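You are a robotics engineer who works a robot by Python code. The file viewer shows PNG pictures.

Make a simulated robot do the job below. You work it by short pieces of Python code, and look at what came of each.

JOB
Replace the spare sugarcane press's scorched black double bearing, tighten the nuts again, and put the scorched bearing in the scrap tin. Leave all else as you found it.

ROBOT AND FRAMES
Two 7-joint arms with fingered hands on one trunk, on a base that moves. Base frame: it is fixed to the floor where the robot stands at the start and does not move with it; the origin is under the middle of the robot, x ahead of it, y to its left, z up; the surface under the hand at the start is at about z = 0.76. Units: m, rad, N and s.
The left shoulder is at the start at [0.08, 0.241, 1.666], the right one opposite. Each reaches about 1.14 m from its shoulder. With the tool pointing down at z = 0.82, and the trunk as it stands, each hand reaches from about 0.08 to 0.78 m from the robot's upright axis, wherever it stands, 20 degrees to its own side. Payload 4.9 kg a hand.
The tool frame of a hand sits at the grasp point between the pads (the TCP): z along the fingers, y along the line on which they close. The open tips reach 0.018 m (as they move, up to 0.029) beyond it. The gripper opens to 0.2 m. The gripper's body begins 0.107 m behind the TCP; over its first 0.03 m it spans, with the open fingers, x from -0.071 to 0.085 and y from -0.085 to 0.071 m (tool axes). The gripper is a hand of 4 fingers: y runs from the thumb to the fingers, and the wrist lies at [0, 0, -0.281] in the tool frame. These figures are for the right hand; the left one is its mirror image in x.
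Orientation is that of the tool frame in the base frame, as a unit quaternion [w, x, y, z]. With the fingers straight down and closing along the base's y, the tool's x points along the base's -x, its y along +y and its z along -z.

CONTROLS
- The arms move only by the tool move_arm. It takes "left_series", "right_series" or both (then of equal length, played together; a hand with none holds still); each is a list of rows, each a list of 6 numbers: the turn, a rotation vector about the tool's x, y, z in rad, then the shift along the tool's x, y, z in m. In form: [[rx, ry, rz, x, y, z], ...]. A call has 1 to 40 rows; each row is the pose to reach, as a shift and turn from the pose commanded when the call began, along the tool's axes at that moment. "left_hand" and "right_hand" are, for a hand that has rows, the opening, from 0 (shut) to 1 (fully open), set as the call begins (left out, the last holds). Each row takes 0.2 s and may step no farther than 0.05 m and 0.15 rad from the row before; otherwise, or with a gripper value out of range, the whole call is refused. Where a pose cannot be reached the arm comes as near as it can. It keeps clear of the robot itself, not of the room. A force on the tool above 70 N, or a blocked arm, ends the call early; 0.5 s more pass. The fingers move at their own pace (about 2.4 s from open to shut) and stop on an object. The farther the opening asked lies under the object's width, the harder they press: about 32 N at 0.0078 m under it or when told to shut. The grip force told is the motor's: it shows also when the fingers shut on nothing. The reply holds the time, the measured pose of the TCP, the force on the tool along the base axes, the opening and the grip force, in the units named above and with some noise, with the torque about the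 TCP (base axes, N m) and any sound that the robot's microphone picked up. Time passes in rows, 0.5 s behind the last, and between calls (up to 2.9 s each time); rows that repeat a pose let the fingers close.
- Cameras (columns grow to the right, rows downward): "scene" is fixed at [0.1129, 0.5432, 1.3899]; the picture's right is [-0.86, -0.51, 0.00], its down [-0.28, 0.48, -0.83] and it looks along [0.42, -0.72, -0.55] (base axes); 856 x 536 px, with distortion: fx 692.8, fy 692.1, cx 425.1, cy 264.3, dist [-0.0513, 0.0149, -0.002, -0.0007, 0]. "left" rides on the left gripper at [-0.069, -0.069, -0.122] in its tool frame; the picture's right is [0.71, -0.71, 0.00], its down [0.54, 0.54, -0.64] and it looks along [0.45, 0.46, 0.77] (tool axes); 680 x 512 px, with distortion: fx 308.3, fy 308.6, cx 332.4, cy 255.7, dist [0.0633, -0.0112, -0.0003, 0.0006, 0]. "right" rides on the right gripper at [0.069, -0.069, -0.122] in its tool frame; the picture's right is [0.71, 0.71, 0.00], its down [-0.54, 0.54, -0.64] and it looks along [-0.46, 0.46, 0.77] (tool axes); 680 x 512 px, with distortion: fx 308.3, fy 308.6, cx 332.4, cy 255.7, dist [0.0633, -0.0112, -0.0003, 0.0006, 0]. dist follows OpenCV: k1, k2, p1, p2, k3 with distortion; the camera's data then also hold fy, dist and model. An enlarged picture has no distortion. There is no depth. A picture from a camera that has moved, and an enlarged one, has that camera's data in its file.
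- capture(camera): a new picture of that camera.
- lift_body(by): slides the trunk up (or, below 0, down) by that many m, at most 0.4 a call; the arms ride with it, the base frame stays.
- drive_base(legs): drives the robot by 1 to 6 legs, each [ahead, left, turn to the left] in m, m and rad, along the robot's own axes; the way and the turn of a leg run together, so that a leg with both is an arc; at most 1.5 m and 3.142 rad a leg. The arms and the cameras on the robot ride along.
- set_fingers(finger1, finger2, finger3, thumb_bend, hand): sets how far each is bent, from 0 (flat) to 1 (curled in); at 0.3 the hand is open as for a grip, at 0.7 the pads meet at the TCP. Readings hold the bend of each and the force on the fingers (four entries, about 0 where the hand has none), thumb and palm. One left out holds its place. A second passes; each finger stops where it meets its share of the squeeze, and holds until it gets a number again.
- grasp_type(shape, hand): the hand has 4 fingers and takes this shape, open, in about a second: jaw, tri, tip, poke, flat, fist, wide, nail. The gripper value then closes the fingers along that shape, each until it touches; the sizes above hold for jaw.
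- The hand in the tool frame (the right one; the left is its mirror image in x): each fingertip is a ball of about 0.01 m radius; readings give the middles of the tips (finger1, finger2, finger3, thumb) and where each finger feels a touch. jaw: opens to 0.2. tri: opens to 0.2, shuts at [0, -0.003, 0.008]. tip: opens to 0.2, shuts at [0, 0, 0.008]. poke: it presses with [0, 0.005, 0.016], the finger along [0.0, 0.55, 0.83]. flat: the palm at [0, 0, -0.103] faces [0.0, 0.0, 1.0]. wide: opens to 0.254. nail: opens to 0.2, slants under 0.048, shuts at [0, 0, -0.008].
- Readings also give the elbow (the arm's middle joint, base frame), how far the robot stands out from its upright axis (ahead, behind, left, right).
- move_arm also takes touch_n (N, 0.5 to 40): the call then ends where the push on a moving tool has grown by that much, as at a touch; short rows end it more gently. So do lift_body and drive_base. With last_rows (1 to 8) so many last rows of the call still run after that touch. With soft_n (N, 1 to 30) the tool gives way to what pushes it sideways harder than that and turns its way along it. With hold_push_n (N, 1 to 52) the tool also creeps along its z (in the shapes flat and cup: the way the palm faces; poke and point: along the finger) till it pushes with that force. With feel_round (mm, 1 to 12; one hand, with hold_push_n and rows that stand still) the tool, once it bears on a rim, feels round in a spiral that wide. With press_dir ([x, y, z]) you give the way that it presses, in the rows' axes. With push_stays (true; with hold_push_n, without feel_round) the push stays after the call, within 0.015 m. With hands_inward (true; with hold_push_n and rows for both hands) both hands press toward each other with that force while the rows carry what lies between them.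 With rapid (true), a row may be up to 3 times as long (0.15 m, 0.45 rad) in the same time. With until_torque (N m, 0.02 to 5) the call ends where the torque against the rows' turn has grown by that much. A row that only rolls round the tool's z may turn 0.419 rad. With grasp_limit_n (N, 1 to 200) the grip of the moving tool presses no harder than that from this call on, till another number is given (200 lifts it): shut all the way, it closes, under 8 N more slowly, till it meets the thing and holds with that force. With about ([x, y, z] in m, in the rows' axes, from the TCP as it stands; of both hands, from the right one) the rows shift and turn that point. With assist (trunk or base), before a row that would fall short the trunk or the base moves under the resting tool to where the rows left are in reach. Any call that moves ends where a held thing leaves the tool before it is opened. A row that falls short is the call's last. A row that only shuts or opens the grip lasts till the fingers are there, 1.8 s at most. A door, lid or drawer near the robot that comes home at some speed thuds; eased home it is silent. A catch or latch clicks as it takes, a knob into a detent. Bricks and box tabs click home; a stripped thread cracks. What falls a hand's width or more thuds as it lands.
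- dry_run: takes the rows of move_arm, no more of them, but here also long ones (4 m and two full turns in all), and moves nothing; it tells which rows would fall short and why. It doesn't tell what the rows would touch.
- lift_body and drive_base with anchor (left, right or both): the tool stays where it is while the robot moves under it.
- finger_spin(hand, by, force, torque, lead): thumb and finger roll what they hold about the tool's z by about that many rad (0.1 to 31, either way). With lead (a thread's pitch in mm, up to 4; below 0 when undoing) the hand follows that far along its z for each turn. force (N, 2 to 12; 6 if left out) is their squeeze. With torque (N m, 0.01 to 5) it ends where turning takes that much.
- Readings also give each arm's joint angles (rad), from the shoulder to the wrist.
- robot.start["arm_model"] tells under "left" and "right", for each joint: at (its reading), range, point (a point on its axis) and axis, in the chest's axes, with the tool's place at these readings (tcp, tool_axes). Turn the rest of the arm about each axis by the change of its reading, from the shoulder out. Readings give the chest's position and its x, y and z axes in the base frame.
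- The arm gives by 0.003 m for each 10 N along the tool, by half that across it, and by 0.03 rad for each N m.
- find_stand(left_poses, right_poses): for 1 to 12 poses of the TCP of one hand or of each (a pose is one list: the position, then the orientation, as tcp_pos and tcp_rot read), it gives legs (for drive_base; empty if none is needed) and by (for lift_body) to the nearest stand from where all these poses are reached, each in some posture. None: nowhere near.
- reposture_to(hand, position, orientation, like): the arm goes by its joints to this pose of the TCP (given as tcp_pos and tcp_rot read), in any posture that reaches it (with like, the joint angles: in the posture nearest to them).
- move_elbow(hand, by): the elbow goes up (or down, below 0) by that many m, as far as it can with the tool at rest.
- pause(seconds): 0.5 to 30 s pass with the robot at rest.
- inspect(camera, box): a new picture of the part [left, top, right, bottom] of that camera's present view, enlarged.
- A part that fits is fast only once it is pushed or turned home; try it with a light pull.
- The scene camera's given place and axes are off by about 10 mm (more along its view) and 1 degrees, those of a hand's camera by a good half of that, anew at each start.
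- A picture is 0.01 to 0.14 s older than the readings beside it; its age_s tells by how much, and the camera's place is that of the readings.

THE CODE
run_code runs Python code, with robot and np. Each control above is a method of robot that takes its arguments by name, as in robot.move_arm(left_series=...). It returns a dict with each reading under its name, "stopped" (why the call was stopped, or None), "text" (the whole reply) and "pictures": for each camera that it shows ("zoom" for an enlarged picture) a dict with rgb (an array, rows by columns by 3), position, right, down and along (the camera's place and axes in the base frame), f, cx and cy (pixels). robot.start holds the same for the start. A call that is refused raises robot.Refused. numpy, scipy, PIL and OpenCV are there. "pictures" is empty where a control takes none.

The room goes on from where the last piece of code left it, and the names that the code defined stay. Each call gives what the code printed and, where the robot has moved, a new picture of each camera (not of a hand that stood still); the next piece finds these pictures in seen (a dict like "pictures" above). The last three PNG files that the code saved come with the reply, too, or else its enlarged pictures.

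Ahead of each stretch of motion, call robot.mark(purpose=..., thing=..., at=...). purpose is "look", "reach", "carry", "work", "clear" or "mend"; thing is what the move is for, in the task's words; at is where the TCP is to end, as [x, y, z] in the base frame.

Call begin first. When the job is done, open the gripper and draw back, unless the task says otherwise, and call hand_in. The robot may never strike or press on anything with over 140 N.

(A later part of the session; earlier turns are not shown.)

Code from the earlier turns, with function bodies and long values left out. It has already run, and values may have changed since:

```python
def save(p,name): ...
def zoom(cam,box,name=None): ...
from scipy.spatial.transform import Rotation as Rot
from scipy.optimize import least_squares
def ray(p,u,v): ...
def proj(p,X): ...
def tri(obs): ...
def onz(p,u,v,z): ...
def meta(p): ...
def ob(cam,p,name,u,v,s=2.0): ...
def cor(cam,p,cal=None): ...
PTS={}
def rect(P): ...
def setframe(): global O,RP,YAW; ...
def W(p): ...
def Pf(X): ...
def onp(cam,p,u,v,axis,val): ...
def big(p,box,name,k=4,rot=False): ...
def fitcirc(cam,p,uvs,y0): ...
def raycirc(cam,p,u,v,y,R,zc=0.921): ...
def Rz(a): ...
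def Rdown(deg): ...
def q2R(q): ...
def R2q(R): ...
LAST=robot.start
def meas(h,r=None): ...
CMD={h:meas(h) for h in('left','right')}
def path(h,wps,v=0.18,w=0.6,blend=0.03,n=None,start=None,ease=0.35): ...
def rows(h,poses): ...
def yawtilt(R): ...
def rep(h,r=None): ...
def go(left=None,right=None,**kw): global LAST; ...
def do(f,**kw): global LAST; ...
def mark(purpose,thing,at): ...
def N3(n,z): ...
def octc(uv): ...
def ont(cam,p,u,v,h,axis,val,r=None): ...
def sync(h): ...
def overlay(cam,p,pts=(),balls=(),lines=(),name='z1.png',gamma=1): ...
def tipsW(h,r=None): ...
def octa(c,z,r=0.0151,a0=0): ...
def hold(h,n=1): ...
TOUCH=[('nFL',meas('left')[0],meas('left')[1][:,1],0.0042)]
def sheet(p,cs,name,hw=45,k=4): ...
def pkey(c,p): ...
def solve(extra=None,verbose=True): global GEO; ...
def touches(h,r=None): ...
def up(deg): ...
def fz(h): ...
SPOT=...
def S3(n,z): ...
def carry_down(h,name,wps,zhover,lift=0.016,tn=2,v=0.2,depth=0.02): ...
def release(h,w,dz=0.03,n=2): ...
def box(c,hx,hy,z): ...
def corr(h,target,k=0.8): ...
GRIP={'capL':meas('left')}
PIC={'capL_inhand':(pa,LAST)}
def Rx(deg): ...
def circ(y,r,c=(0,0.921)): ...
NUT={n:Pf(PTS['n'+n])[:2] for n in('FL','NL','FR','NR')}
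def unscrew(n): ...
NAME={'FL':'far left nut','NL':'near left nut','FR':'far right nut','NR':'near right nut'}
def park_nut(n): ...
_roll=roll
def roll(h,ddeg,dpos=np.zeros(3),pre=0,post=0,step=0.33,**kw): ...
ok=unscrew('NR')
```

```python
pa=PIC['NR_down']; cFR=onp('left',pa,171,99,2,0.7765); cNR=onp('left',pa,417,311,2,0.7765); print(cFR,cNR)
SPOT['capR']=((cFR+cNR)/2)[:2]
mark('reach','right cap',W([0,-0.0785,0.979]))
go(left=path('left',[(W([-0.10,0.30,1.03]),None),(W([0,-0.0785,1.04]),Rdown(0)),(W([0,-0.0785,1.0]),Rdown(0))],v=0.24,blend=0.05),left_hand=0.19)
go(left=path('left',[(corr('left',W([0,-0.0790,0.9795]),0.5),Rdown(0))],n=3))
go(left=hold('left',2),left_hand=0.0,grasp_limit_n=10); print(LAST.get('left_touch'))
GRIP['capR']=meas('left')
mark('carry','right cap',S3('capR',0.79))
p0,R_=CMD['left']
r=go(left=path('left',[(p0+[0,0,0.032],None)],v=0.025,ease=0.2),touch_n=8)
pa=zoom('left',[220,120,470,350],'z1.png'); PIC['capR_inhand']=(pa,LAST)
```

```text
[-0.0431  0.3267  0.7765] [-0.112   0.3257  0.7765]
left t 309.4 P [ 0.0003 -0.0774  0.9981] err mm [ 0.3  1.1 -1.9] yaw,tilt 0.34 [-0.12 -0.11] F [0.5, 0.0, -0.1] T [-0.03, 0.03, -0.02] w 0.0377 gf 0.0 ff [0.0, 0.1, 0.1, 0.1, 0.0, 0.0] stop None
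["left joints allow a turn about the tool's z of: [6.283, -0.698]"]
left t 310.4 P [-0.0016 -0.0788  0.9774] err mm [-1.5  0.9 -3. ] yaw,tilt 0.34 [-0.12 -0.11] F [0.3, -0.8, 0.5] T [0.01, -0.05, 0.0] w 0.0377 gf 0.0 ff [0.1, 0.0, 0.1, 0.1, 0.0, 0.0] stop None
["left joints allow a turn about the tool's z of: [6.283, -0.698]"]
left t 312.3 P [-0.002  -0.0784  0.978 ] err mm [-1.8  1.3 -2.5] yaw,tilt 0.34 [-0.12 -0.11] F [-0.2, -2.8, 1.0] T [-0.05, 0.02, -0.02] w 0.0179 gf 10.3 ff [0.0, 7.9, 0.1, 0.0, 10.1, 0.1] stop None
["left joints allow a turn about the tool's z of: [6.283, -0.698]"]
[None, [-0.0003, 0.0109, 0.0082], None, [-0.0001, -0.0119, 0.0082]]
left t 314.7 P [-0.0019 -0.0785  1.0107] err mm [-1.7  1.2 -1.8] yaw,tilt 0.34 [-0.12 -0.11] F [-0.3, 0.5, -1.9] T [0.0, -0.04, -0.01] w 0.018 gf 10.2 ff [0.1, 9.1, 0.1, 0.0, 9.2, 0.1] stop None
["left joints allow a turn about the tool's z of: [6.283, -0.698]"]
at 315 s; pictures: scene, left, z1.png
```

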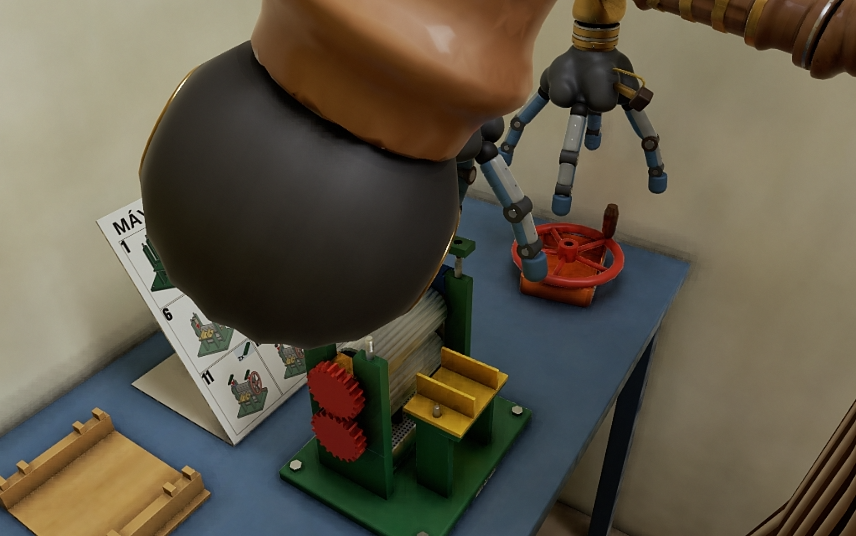

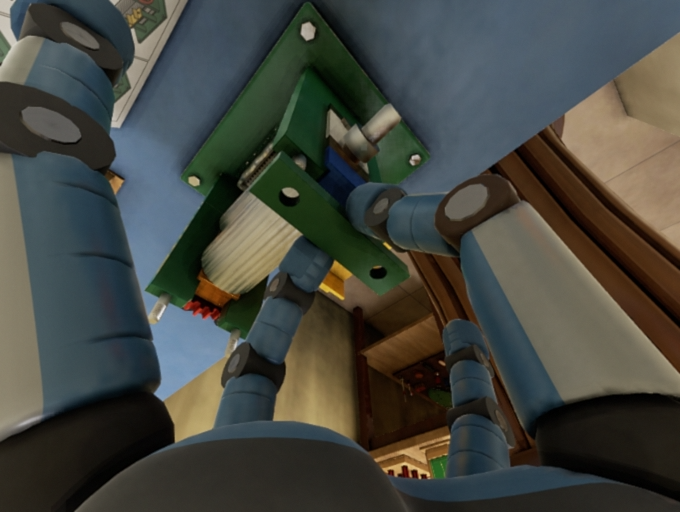

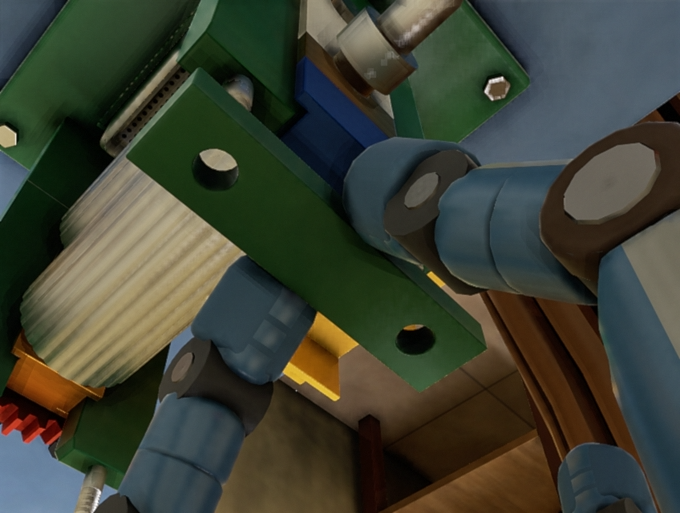

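```python
sp=SPOT['capR']+[-0.001,0]
r=carry_down('left','capR',[(W([0,-0.06,1.035]),None),(W([sp[0]+0.005,0.29,1.03]),None),(W([*sp,0.92]),None),(W([*sp,0.797]),Rdown(0))],0,lift=0,v=0.2)
if 'changed by as much' in (r['stopped'] or ''):
    mark('clear','right cap',S3('capR',0.82))
    release('left',0.19); PIC['capR_down']=zoom('left',[170,80,450,290],'z2.png')
    mark('reach','right blue block',W([0,-0.0785,0.970]))
    go(left=path('left',[(W([-0.07,0.30,1.025]),None),(W([0,-0.0785,1.03]),Rdown(0)),(W([0,-0.0785,0.982]),Rdown(0))],v=0.24,blend=0.04),left_hand=0.16)
    pa=zoom('left',[220,120,470,350])
    overlay('left',pa,[N3('FR',0.9895),N3('NR',0.9895)],[],[box([0,-0.0785],0.02,0.011,0.965)],'z1.png',0.6)
```

```text
left t 319.5 P [-0.0794  0.3276  0.7959] err mm [-0.8  1.5 -1.1] yaw,tilt 0.34 [-0.12 -0.11] F [0.4, 1.1, -1.7] T [0.0, 0.0, 0.0] w 0.0179 gf 9.7 ff [0.0, 9.4, 0.0, 0.0, 9.3, 0.1] stop None
["left joints allow a turn about the tool's z of: [5.236, -1.047]"]
left t 321.0 P [-0.0774  0.3293  0.7907] err mm [0. 0. 0.] yaw,tilt 0.34 [-0.12 -0.11] F [-0.1, -0.3, -1.5] T [0.04, -0.02, 0.0] w 0.0179 gf 9.6 ff [0.1, 9.4, 0.0, 0.0, 9.4, 0.0] stop stopped in row 5 (left hand): the force on the tool changed by as much as was asked; the commanded pose now lies on the row's line, as far along as the tool got
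["left joints allow a turn about the tool's z of: [5.236, -1.047]", "stopped in row 5 (left hand): the force on the tool changed by as much as was asked; the commanded pose now lies on the row's line, as far along as the tool got"]
left t 323.0 P [-0.0786  0.3278  0.8191] err mm [ 0.   1.7 -1.6] yaw,tilt 0.34 [-0.12 -0.11] F [-0.4, 0.3, 0.4] T [0.02, -0.01, 0.0] w 0.0377 gf 0.0 ff [0.1, 0.0, 0.1, 0.1, 0.1, 0.1] stop None
["left joints allow a turn about the tool's z of: [5.411, -1.047]"]
left t 327.5 P [-0.0002 -0.0759  0.9791] err mm [-0.1  2.6 -2.9] yaw,tilt -0.12 [-0.23 -0.11] F [-0.3, 0.7, 0.8] T [0.0, -0.01, 0.01] w 0.0312 gf 0.0 ff [0.1, 0.0, 0.1, 0.1, 0.0, 0.1] stop None
["left joints allow a turn about the tool's z of: [6.283, -0.698]"]
at 328 s; pictures: scene, left, z2.png, z1.png
```

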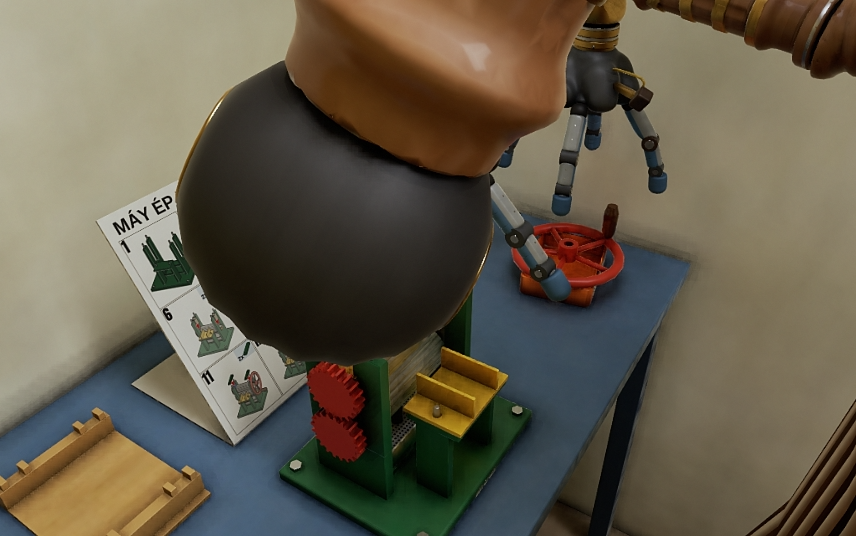

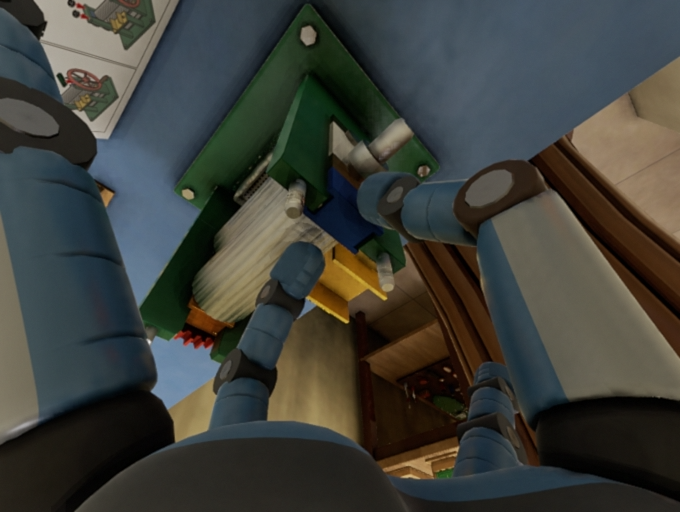

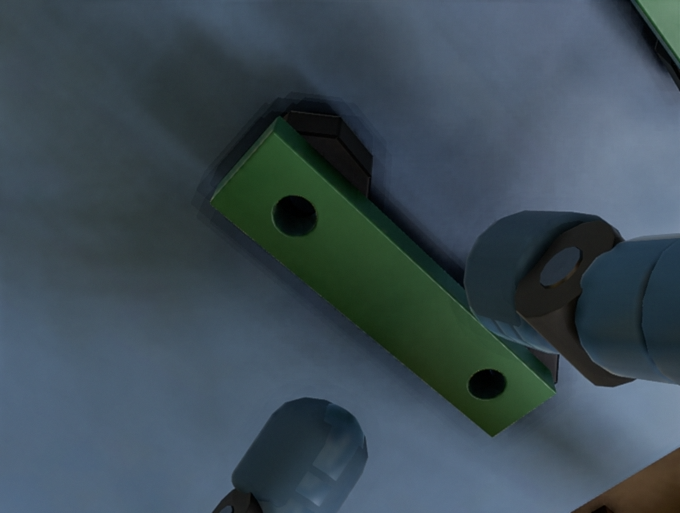

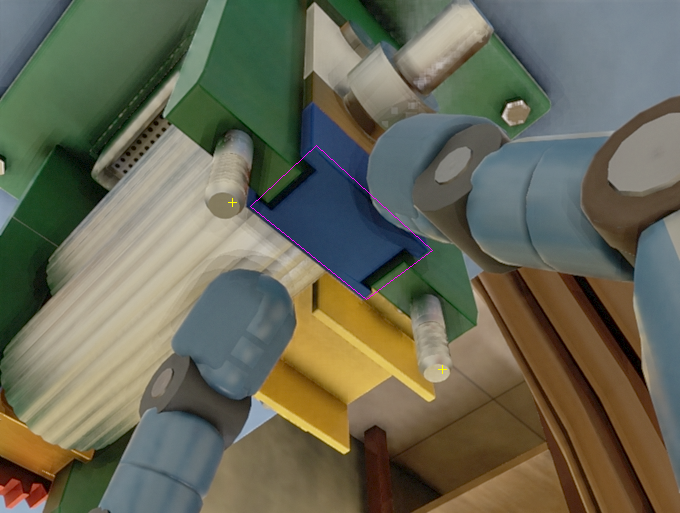

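```python
def rel(h,target): 
    """aim at target from the measured pose"""
    return CMD[h][0]+np.asarray(target)-meas(h)[0]
def absorb(h,k=0.7):
    CMD[h]=(CMD[h][0]+k*(meas(h)[0]-CMD[h][0]),CMD[h][1])
absorb('left')
p0,R_=CMD['left']; tg=W([0,-0.0778,0.9695])
r=go(left=[(p0+(tg-p0)*k,R_) for k in (0.35,0.7,1,1)],touch_n=2.5); print(LAST.get('left_touch'))
```

```text
left t 328.6 P [-0.0003 -0.0785  0.9688] err mm [-0.3 -0.7 -0.7] yaw,tilt -0.12 [-0.12 -0.23] F [-0.4, -0.3, -0.2] T [0.01, 0.02, 0.0] w 0.0312 gf 0.0 ff [0.0, 0.0, 0.0, 0.0, 0.0, 0.1] stop None
["left joints allow a turn about the tool's z of: [6.283, -0.698]"]
None
at 329 s; pictures: scene, left
```

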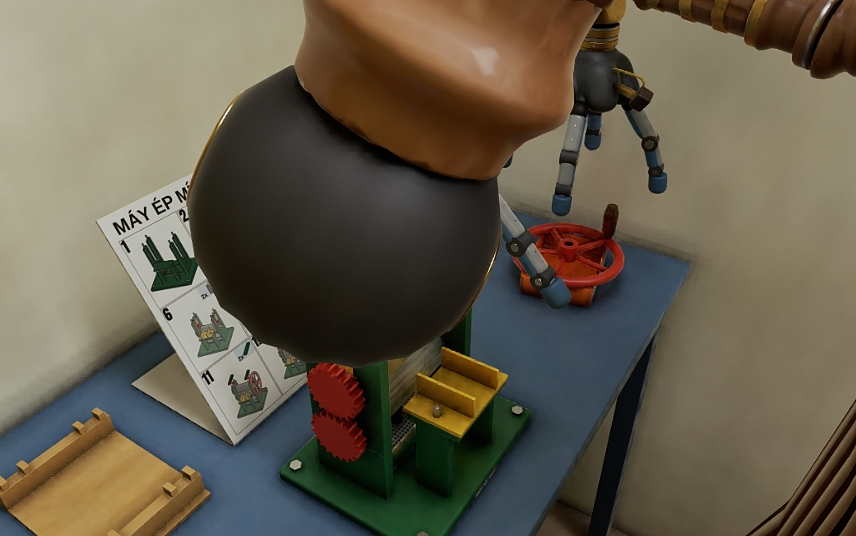

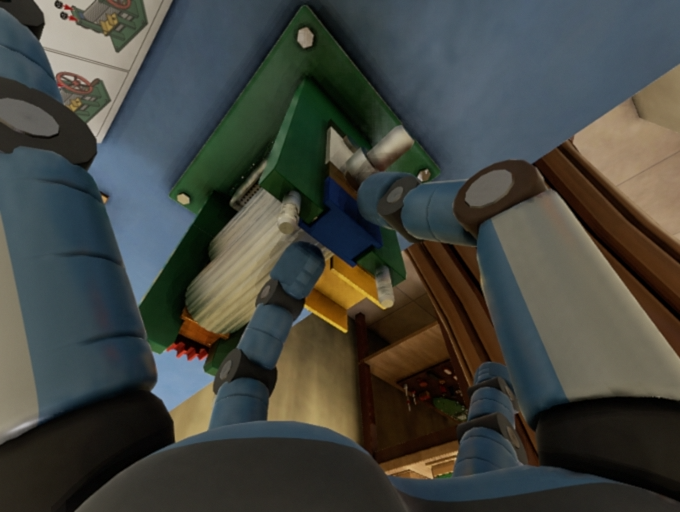

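```python
go(left=hold('left',3),left_hand=0.0,grasp_limit_n=8); print(LAST.get('left_touch'),LAST['left_fingertips'])
GRIP['blueR']=meas('left')
pa=zoom('left',[220,120,470,350],'z1.png')
```

```text
left t 330.5 P [-0.0004 -0.0779  0.969 ] err mm [-0.4 -0.1 -0.5] yaw,tilt -0.12 [-0.23 -0.11] F [-0.4, -2.3, -0.3] T [-0.07, -0.01, 0.03] w 0.0156 gf 8.0 ff [0.0, 6.9, 0.0, 0.0, 8.8, 0.0] stop None
["left joints allow a turn about the tool's z of: [6.283, -0.698]"]
[None, [0.0002, 0.0102, 0.0074], None, [0.0002, -0.0119, 0.009]] [[-0.1238, 0.0, 0.0033], [-0.0004, 0.0165, 0.0075], [0.1249, -0.0005, 0.0023], [-0.0003, -0.0186, 0.0088]]
at 331 s; pictures: scene, left, z1.png
```

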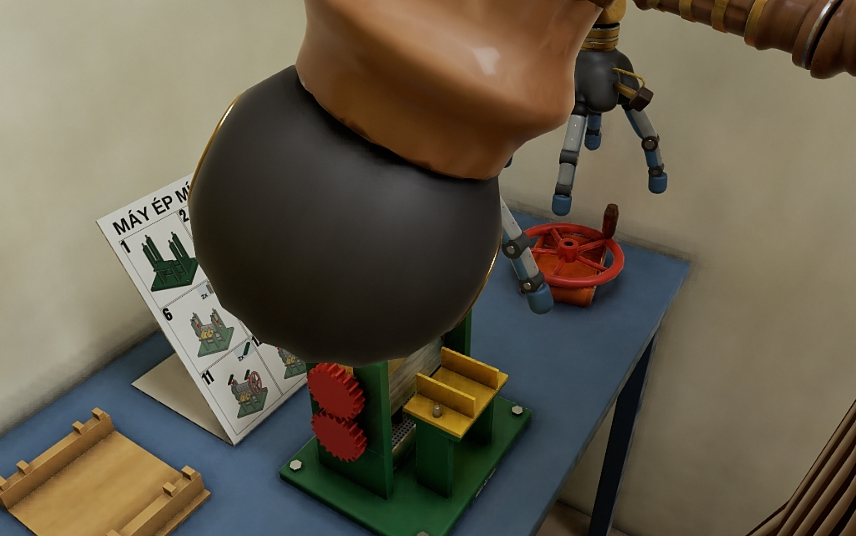

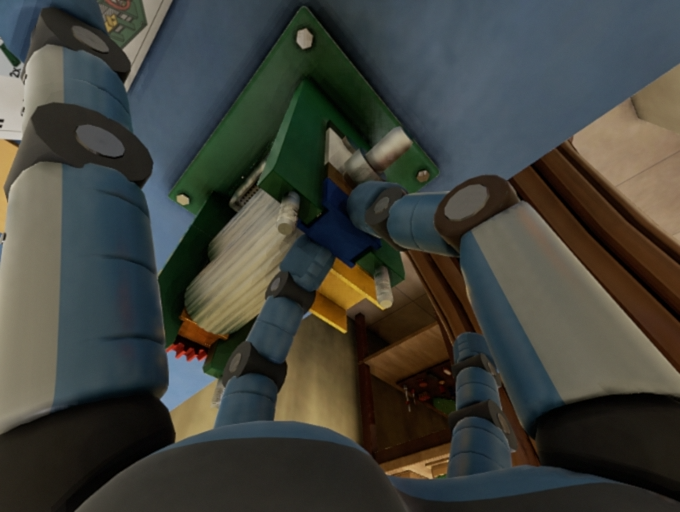

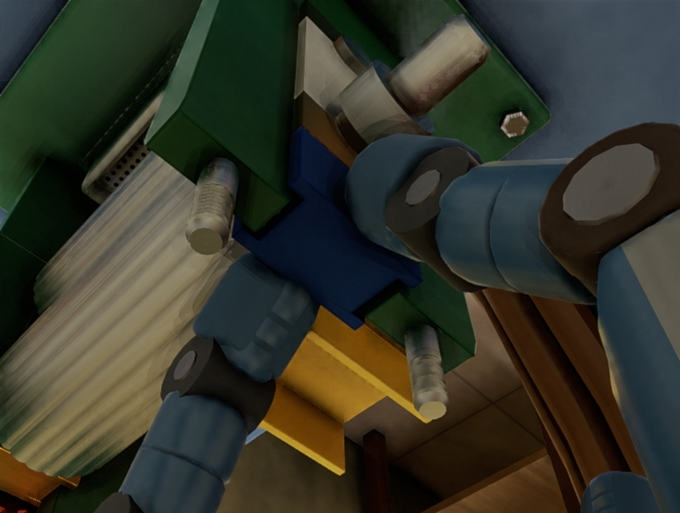

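```python
mark('carry','right blue block',S3('blueR',0.786))
p0,R_=CMD['left']
r=go(left=path('left',[(p0+[0,0,0.04],None)],v=0.025,ease=0.2),touch_n=6); print(LAST.get('left_touch'),LAST['left_fingertips'])
pb=zoom('left',[220,120,470,350]); PIC['blueR_inhand']=(pb,LAST)
overlay('left',pb,name='z1.png',gamma=0.6)
```

```text
left t 333.2 P [-0.0001 -0.0794  1.0108] err mm [-0.2 -1.6  1.3] yaw,tilt -0.12 [-0.12 -0.23] F [0.0, 0.1, -0.7] T [-0.04, -0.03, -0.01] w 0.0163 gf 8.1 ff [0.0, 7.8, 0.0, 0.0, 7.9, 0.0] stop None
["left joints allow a turn about the tool's z of: [6.283, -0.698]"]
[None, [-0.0001, 0.01, 0.0073], None, [0.0, -0.0121, 0.0082]] [[-0.1261, 0.0007, 0.0022], [-0.0005, 0.0187, 0.0082], [0.1158, 0.0007, 0.0059], [-0.0001, -0.0191, 0.0073]]
at 333 s; pictures: scene, left, z1.png
```

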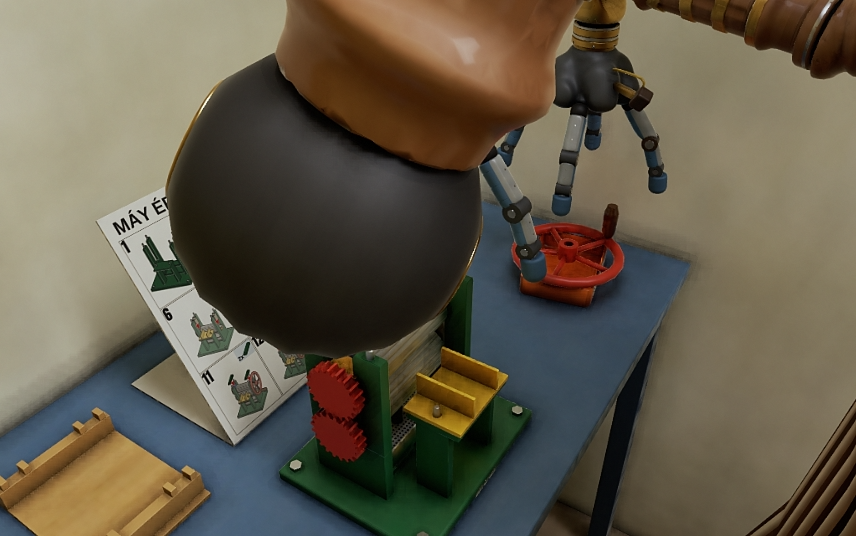

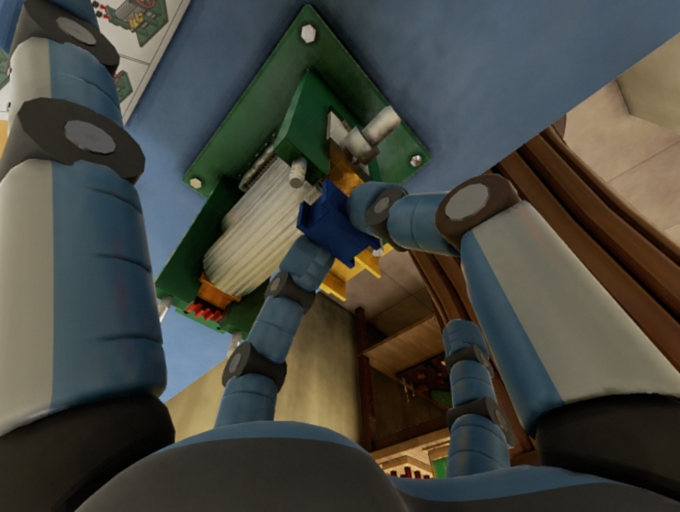

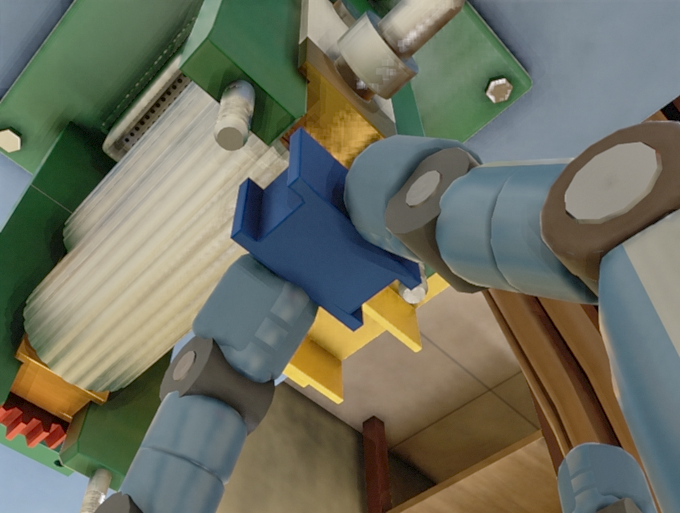

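```python
def pnp(cam,p,uv,model,h,r=None,x0=None,fix_tilt=False):
    """pose (in the tool frame) of model points seen at uv"""
    P_,R_=meas(h,r); q=cor(cam,p); model=np.array(model,float)
    def f(x):
        rv=x[3:]*([0,0,1] if fix_tilt else 1)
        X=P_+(x[:3]+model@Rot.from_rotvec(rv).as_matrix().T)@R_.T
        return np.r_[(proj(q,X)-np.array(uv)).ravel(),x[3:5]*(1 if fix_tilt else 0.01)]
    s=least_squares(f,x0 if x0 is not None else np.zeros(6),x_scale=0.01); return s.x[:3],np.degrees(s.x[3:]),np.abs(s.fun).max()
mod=[(-.02,.011,0),(-.02,-.011,0),(.02,-.011,0),(.02,.011,0),(-.02,-.011,.023)]
print(pnp('left',pb,[(231,236),(291,185),(421,281),(358,329),(301,128)],mod,'left'))
print(pnp('left',PIC['blueL_inhand'][0],[(232,232),(290,179),(418,275),(358,322),(299,123)],mod,'left',PIC['blueL_inhand'][1]))
r=carry_down('left','blueR',[(W([0,-0.0785,1.045]),None),(W([0,0.16,1.045]),None),(W([-0.07,0.39,0.92]),None),(S3('blueR',0.85),None),(S3('blueR',0.795),Rdown(0))],0,lift=0,v=0.13)
pb=zoom('left',[220,120,470,350]); overlay('left',pb,name='z1.png',gamma=0.6)
```

```text
(array([0.0002, 0.0024, 0.0077]), array([ 6.7208,  1.3751, -4.1655]), np.float64(3.6737728699152967))
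(array([0.0018, 0.002 , 0.0095]), array([ 6.4152,  1.1583, -4.282 ]), np.float64(2.645576986085814))
left t 340.1 P [-0.0796  0.4108  0.7951] err mm [0.4 0.8 0.1] yaw,tilt -0.12 [-0.23 -0.11] F [-0.2, -0.5, 0.5] T [-0.01, 0.0, 0.01] w 0.0163 gf 8.4 ff [0.0, 7.8, 0.1, 0.1, 7.6, 0.1] stop None
["left joints allow a turn about the tool's z of: [5.061, -1.222]"]
left t 342.0 P [-0.0795  0.4099  0.7863] err mm [0. 0. 0.] yaw,tilt -0.12 [-0.23  0.01] F [-0.5, -0.6, 0.6] T [0.02, 0.0, -0.03] w 0.0163 gf 7.8 ff [0.1, 8.1, 0.1, 0.0, 8.1, 0.0] stop stopped in row 7 (left hand): the force on the tool changed by as much as was asked; the commanded pose now lies on the row's line, as far along as the tool got
["left joints allow a turn about the tool's z of: [5.061, -1.222]", "stopped in row 7 (left hand): the force on the tool changed by as much as was asked; the commanded pose now lies on the row's line, as far along as the tool got"]
at 342 s; pictures: scene, left, z1.png
```

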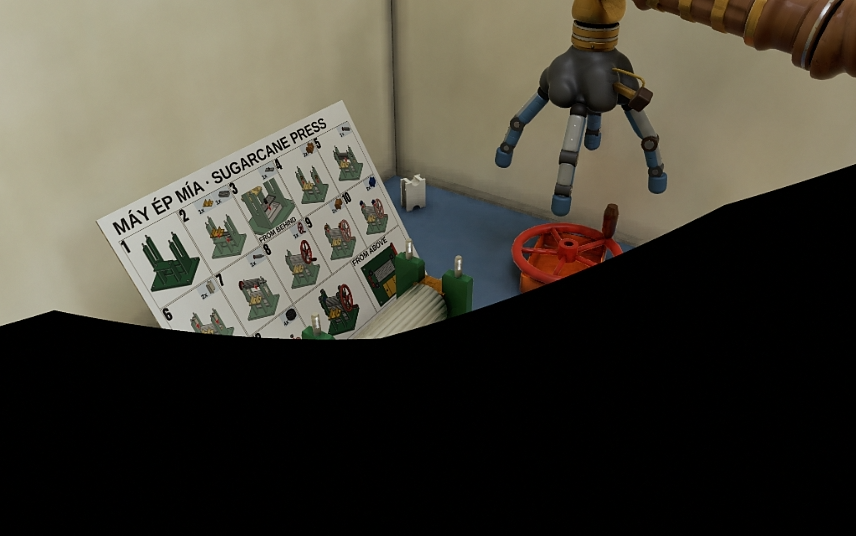

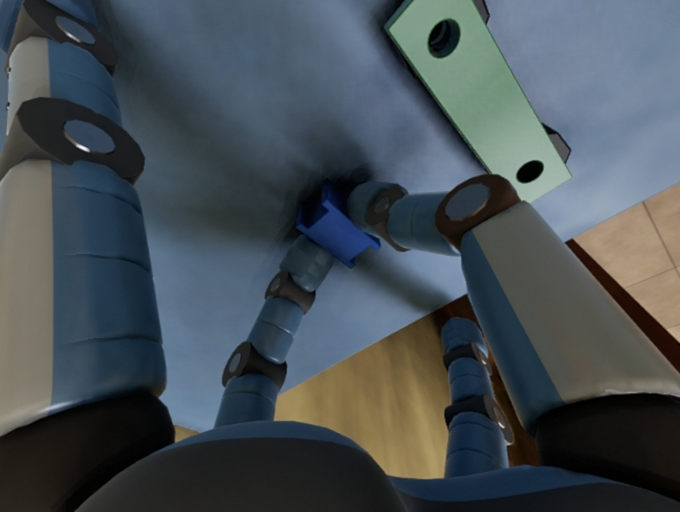

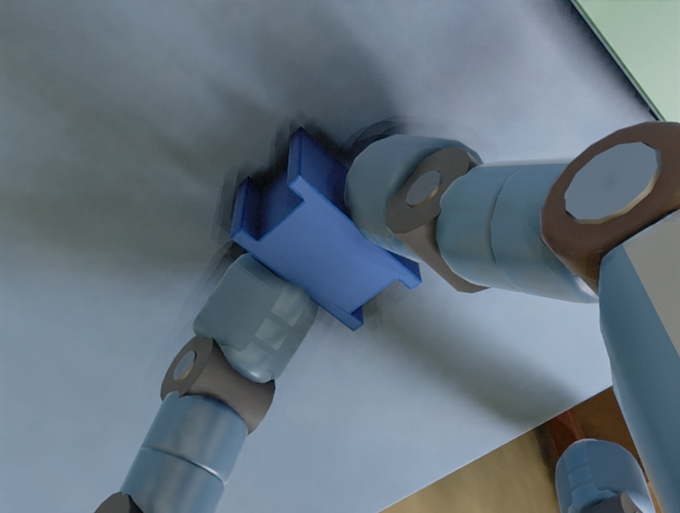

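```python
mark('clear','right blue block',S3('blueR',0.82))
release('left',0.19); PIC['blueR_down']=zoom('left',[170,80,450,290],'z2.png'); absorb('left',0.5)
mark('reach','upper roller',W([0,0,0.925]))
go(left=path('left',[(W([-0.075,0.39,0.98]),None),(W([-0.04,0.25,1.05]),Rdown(-25))],v=0.22,blend=0.05))
do('grasp_type',shape='jaw',hand='left')
go(left=path('left',[(W([0,0.0,1.05]),Rdown(-45)),(W([0,0.0,1.005]),Rdown(-45))],v=0.18,blend=0.03),left_hand=0.52); print(LAST['left_fingertips'],LAST['left_elbow'])
Ln=robot.capture(camera='left')['pictures']['left']
overlay('left',Ln,[N3(n,0.9895) for n in NUT],[],[[W([x,y,0.921]) for x,y in((0.028,0.064),(0.028,-0.064),(-0.028,-0.064),(-0.028,0.064),(0.028,0.064))]],'z1.png',0.7)
# spare bearing: is it in reach?
SP=np.mean([PTS[n] for n in('sT1','sT2','sT3','sT4')],0); e=Pf(PTS['sT1'])-Pf(PTS['sT2'])+Pf(PTS['sT3'])-Pf(PTS['sT4']); SPYAW=np.degrees(np.arctan2(e[1],e[0])); print(SP,SPYAW)
for ya in (SPYAW,SPYAW-180):
    print(robot.dry_run(right_series=rows('right',[(np.r_[SP[:2],0.9],Rdown(ya)),(np.r_[SP[:2],0.805],Rdown(ya))]))['text'])
```

```text
left t 344.1 P [-0.0799  0.411   0.8172] err mm [0.1 1.  0.9] yaw,tilt -0.12 [-0.23 -0.11] F [-0.1, 0.2, 0.5] T [-0.02, 0.02, 0.01] w 0.0365 gf 0.0 ff [0.0, 0.1, 0.0, 0.0, 0.0, 0.0] stop None
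["left joints allow a turn about the tool's z of: [5.061, -1.222]"]
left t 347.0 P [-0.04    0.2504  1.0493] err mm [ 0.   0.4 -0.7] yaw,tilt -25.14 [-0.42 -0.25] F [-0.5, 0.1, 0.2] T [0.0, -0.02, -0.02] w 0.0365 gf 0.0 ff [0.0, 0.0, 0.0, 0.1, 0.0, 0.0] stop None
["left joints allow a turn about the tool's z of: [5.411, -1.396]"]
left t 350.6 P [-0.001  -0.0006  1.0028] err mm [-1.1 -0.5 -2.2] yaw,tilt -45.01 [-0.3  -0.12] F [0.5, 0.6, -1.0] T [-0.01, -0.01, -0.01] w 0.1041 gf 0.0 ff [0.2, 0.0, 0.1, 0.0, 0.1, 0.1] stop None
["left joints allow a turn about the tool's z of: [5.76, -1.571]"]
[[-0.0608, -0.0001, 0.0074], [0.0001, 0.0615, 0.0076], [0.0607, -0.0001, 0.0081], [-0.0009, -0.0619, 0.0081]] [0.3106, 0.4746, 1.3596]
[ 0.7114 -0.412   0.8154] 62.55621101564429
right hand would fall short: row 2 (row 2: the arm is stretched; short by 0.012 m and 0.0 rad; the last pose is in reach with the trunk moved by -0.15 m; with assist the robot looks for a place from which the rows are in reach)
right fingertips at the last pose, as now bent (base frame): [[0.656, -0.507, 0.796], [0.615, -0.357, 0.796], [0.765, -0.316, 0.796], [0.806, -0.466, 0.796]]
right hand would fall short: row 2 (row 2: the arm is stretched; short by 0.012 m and 0.0 rad; the last pose is in reach with the trunk moved by -0.15 m; with assist the robot looks for a place from which the rows are in reach)
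right fingertips at the last pose, as now bent (base frame): [[0.765, -0.316, 0.796], [0.806, -0.466, 0.796], [0.656, -0.507, 0.796], [0.615, -0.357, 0.796]]
at 351 s; pictures: scene, left, z2.png, z1.png
```

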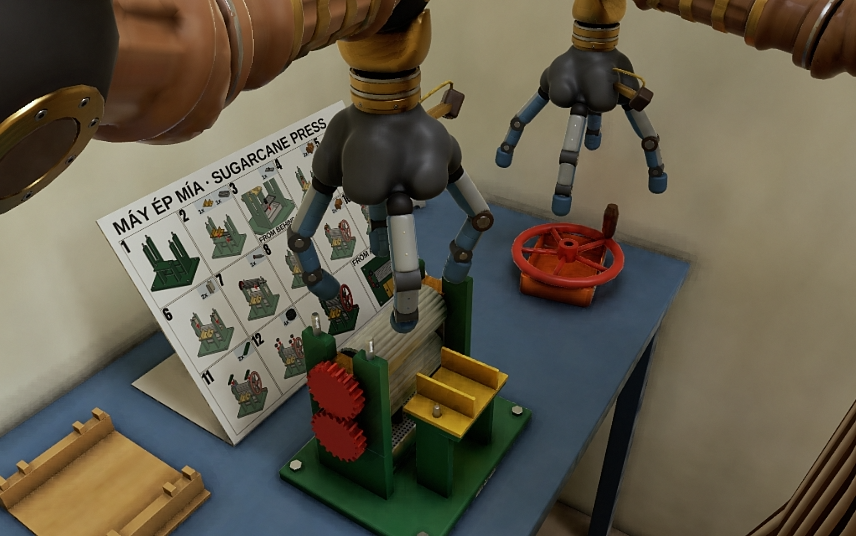

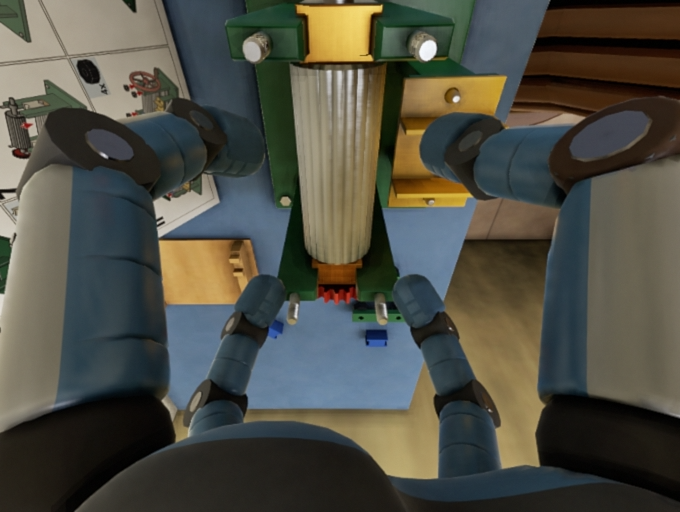

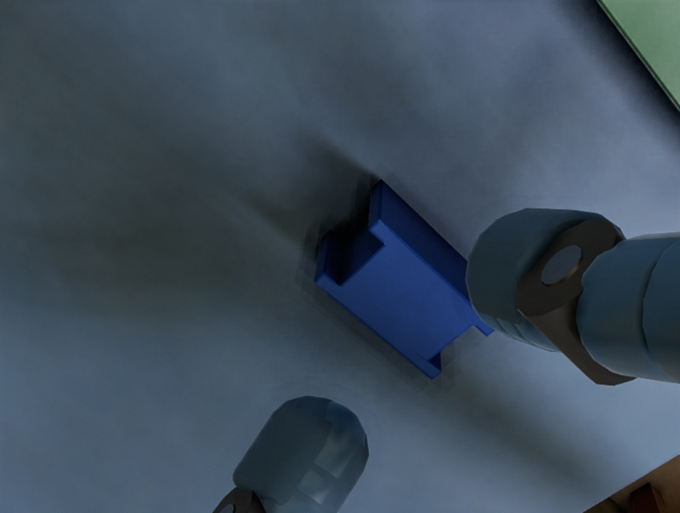

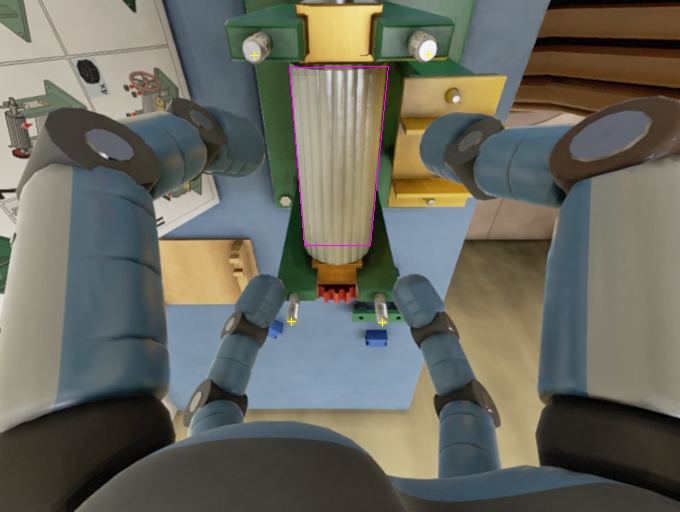

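```python
pa=zoom('left',[220,0,460,120],'z1.png'); PIC['rollerR0']=pa
pb=zoom('left',[280,235,400,330],'z2.png'); PIC['rollerL0']=pb
absorb('left',0.6)
def lift(by,**kw):
    r=do('lift_body',by=by,**kw)
    for h in('left','right'):
        if kw.get('anchor') not in(h,'both'): CMD[h]=(CMD[h][0]+[0,0,by],CMD[h][1])
        rep(h)
    return r
lift(-0.05,touch_n=5)
Ln=robot.capture(camera='left')['pictures']['left']; print(LAST['left_elbow'],LAST.get('left_touch'))
```

```text
left t 354.3 P [-0.0003 -0.0008  0.9544] err mm [ 0.3 -0.5  0.7] yaw,tilt -45.01 [-0.36  0.03] F [-1.0, -0.3, -0.4] T [-0.01, -0.01, 0.04] w 0.1041 gf 0.2 ff [0.0, 0.0, 0.0, 0.0, 0.0, 0.1] stop None
right t 354.3 P [-0.0276 -0.427   0.9009] err mm [-2.1 -1.6 -0.9] yaw,tilt -78.69 [-0.09  0.07] F [-0.3, -0.3, 0.3] T [-0.01, 0.0, 0.03] w 0.1997 gf 0.0 ff [0.0, 0.0, 0.0, 0.1, 0.1, 0.0] stop None
[0.3129, 0.4753, 1.3087] None
at 354 s; pictures: scene, right, left, z1.png, z2.png
```

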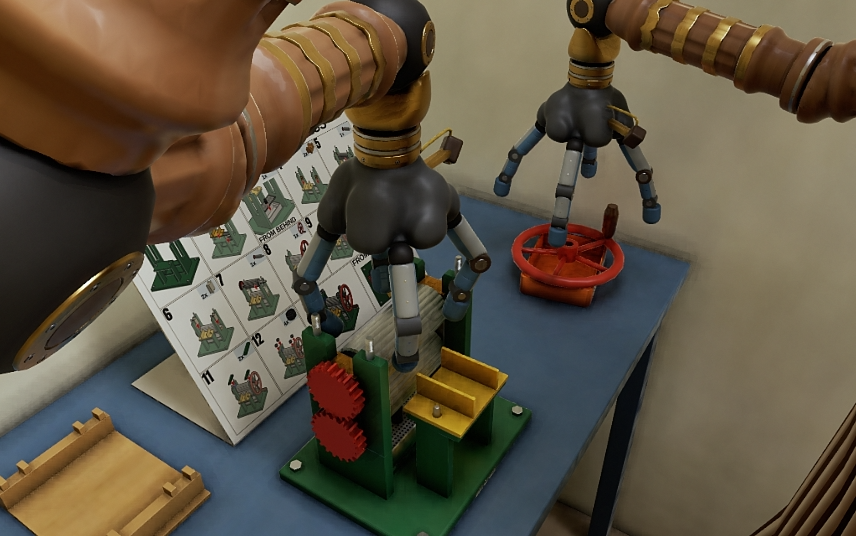

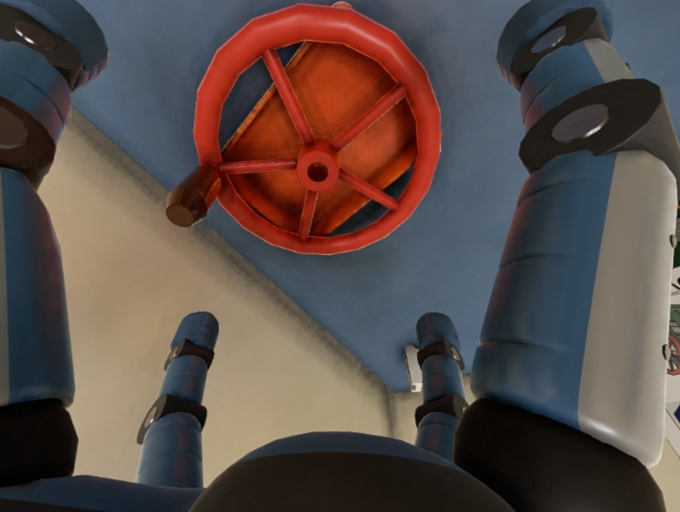

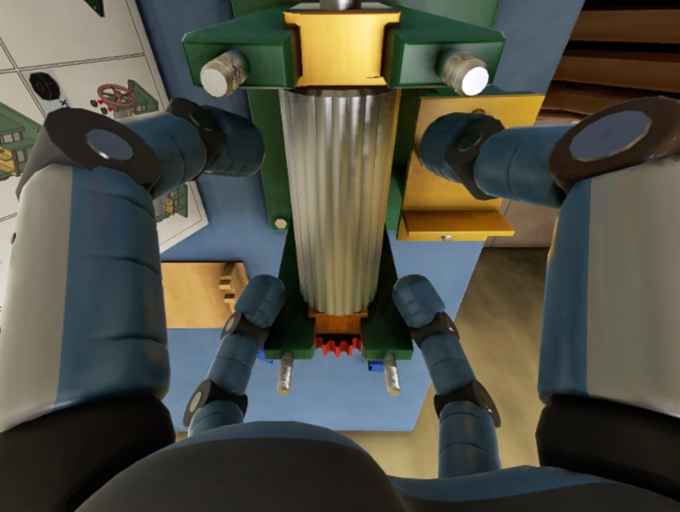

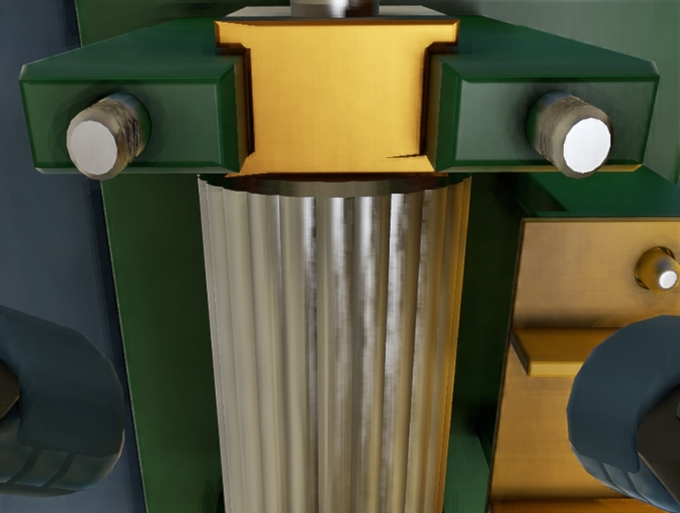

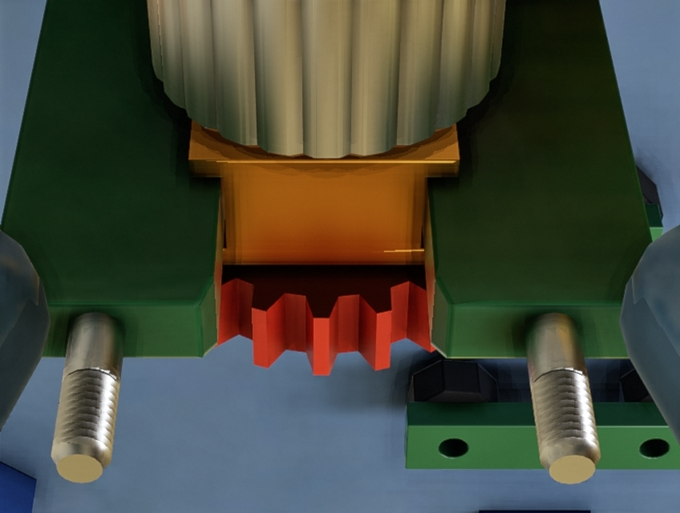

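```python
print('roller R end',onp('left',pa,340,197,2,0.9485),'brg R inner',onp('left',pa,340,174,2,0.942),'brg R outer',onp('left',pa,340,20,2,0.942),'post R',onp('left',pa,480,172,2,0.9655),onp('left',pa,480,80,2,0.9655))
print('roller L end',onp('left',pb,322,158,2,0.9485),'brg L inner',onp('left',pb,322,162,2,0.942),'outer',onp('left',pb,322,264,2,0.942),'gear',onp('left',pb,322,318,2,0.952),onp('left',pb,322,375,2,0.952))
absorb('left',0.5)
r=go(left=path('left',[(W([0,0.0,0.9245]),Rdown(-45))],n=6),touch_n=5); print(LAST.get('left_touch'))
if not r['stopped']:
    go(left=hold('left',3),left_hand=0.0,grasp_limit_n=200); print(LAST.get('left_touch'),LAST['left_fingertips'])
    GRIP['roller']=meas('left')
    PIC['rollerR1']=zoom('left',[220,0,460,140],'z1.png'); PIC['rollerL1']=zoom('left',[270,310,410,440],'z2.png')
```

```text
roller R end [-0.0001 -0.0672  0.9485] brg R inner [-0.0002 -0.0697  0.942 ] brg R outer [ 0.0001 -0.0913  0.942 ] post R [-0.0216 -0.0735  0.9655] [-0.0203 -0.0851  0.9655]
roller L end [0.0005 0.0608 0.9485] brg L inner [0.0004 0.0673 0.942 ] outer [0.0003 0.0887 0.942 ] gear [0.0003 0.0902 0.952 ] [0.0002 0.1032 0.952 ]
left t 356.1 P [-0.0013  0.0001  0.9239] err mm [-1.3  0.2 -0.6] yaw,tilt -45.01 [-0.3  -0.12] F [0.2, -0.4, 1.3] T [0.02, -0.01, -0.02] w 0.1041 gf 0.1 ff [0.0, 0.0, 0.0, 0.0, 0.0, 0.0] stop None
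["left joints allow a turn about the tool's z of: [5.76, -1.571]"]
None
left t 358.6 P [ 0.0004 -0.0011  0.9212] err mm [ 0.3 -1.1 -3.3] yaw,tilt -45.27 [-0.26 -0.01] F [-0.4, 0.5, -7.3] T [0.02, 0.02, -0.05] w 0.0737 gf 32.7 ff [27.7, 25.3, 26.0, 0.0, 27.6, 0.1] stop None
["left joints allow a turn about the tool's z of: [5.76, -1.571]"]
[[-0.0353, 0.0028, 0.0043], [-0.0024, 0.0348, 0.0042], [0.0347, -0.0016, 0.0043], [-0.0044, -0.0397, 0.003]] [[-0.0401, 0.0069, 0.0053], [-0.0074, 0.039, 0.0045], [0.0388, -0.0068, 0.0049], [0.0004, -0.0437, 0.0058]]
at 359 s; pictures: scene, left, z1.png, z2.png
```

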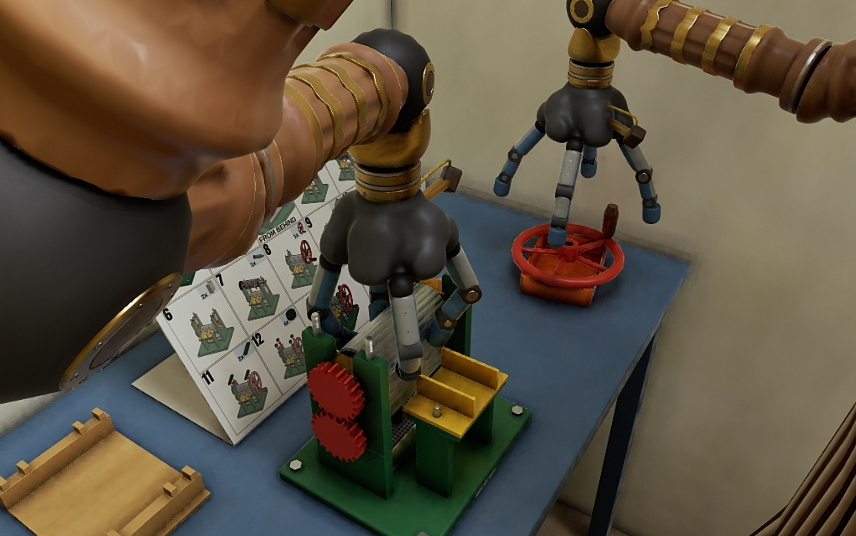

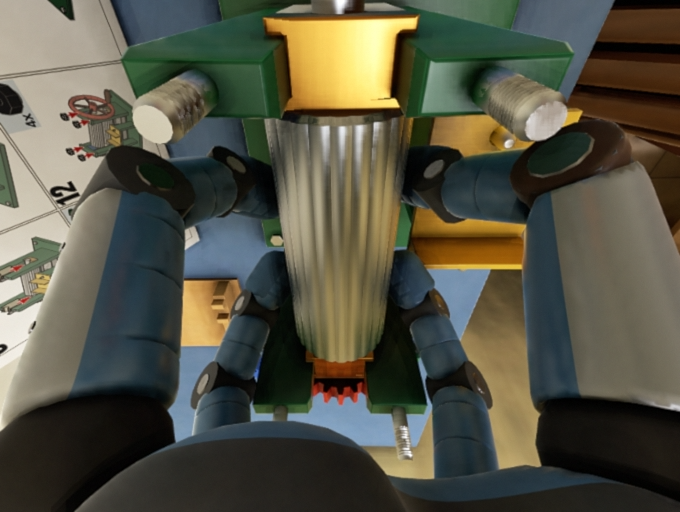

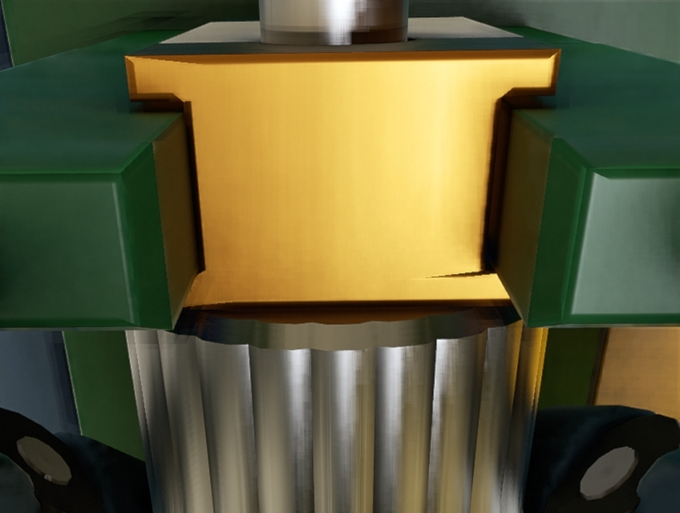

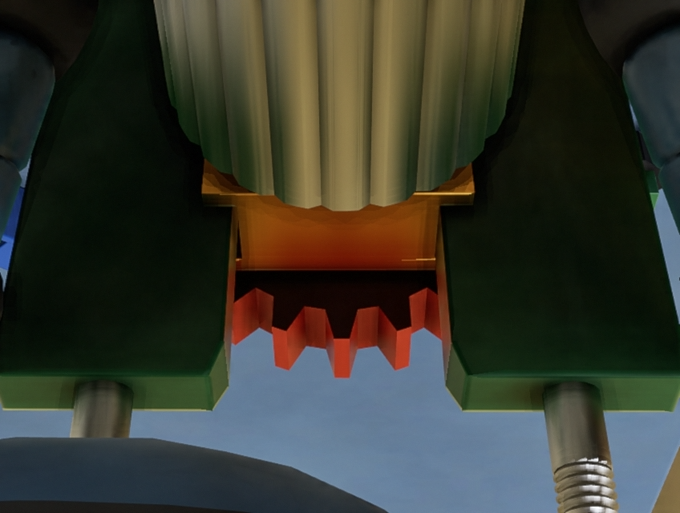

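```python
pa,pb=PIC['rollerR1'],PIC['rollerL1']
print('roller R end',onp('left',pa,340,350,2,0.9495),'brg R inner',onp('left',pa,340,308,2,0.943),'outer',onp('left',pa,340,50,2,0.943))
print('roller L end',onp('left',pb,340,211,2,0.9495),'brg L outer',onp('left',pb,340,270,2,0.943),'gear',onp('left',pb,342,339,2,0.953),onp('left',pb,342,377,2,0.953))
ROLL0=CMD['left']
mark('carry','upper roller',W([0,0.5,0.93]))
p0,R_=CMD['left']
r=go(left=path('left',[(p0+RP@[0,0.002,0.004],None),(p0+RP@[0,0.002,0.031],None)],v=0.02,ease=0.2,blend=0.002),touch_n=12); print(LAST.get('left_touch'))
PIC['rollerR2']=zoom('left',[220,0,460,140],'z1.png'); PIC['rollerL2']=zoom('left',[270,310,410,440],'z2.png'); ps_=zoom('scene',[290,240,490,420],'z3.png')
```

```text
roller R end [ 0.0019 -0.0663  0.9495] brg R inner [ 0.0018 -0.0686  0.943 ] outer [ 0.002  -0.0906  0.943 ]
roller L end [0.0006 0.061  0.9495] brg L outer [0.0002 0.0889 0.943 ] gear [0.     0.0909 0.953 ] [-0.0001  0.1035  0.953 ]
left t 361.2 P [-0.0002  0.0009  0.9561] err mm [-0.2 -1.1  0.6] yaw,tilt -45.01 [-0.31  0.14] F [1.1, -0.1, -14.1] T [-0.07, 0.02, -0.02] w 0.0735 gf 31.8 ff [32.1, 33.7, 34.1, 0.0, 32.0, 0.0] stop None
["left joints allow a turn about the tool's z of: [5.76, -1.571]"]
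[[-0.036, 0.0024, 0.0041], [-0.0022, 0.0358, 0.0049], [0.0355, -0.0017, 0.004], [-0.0044, -0.0391, 0.0041]]
at 361 s; pictures: scene, left, z1.png, z2.png, z3.png
```

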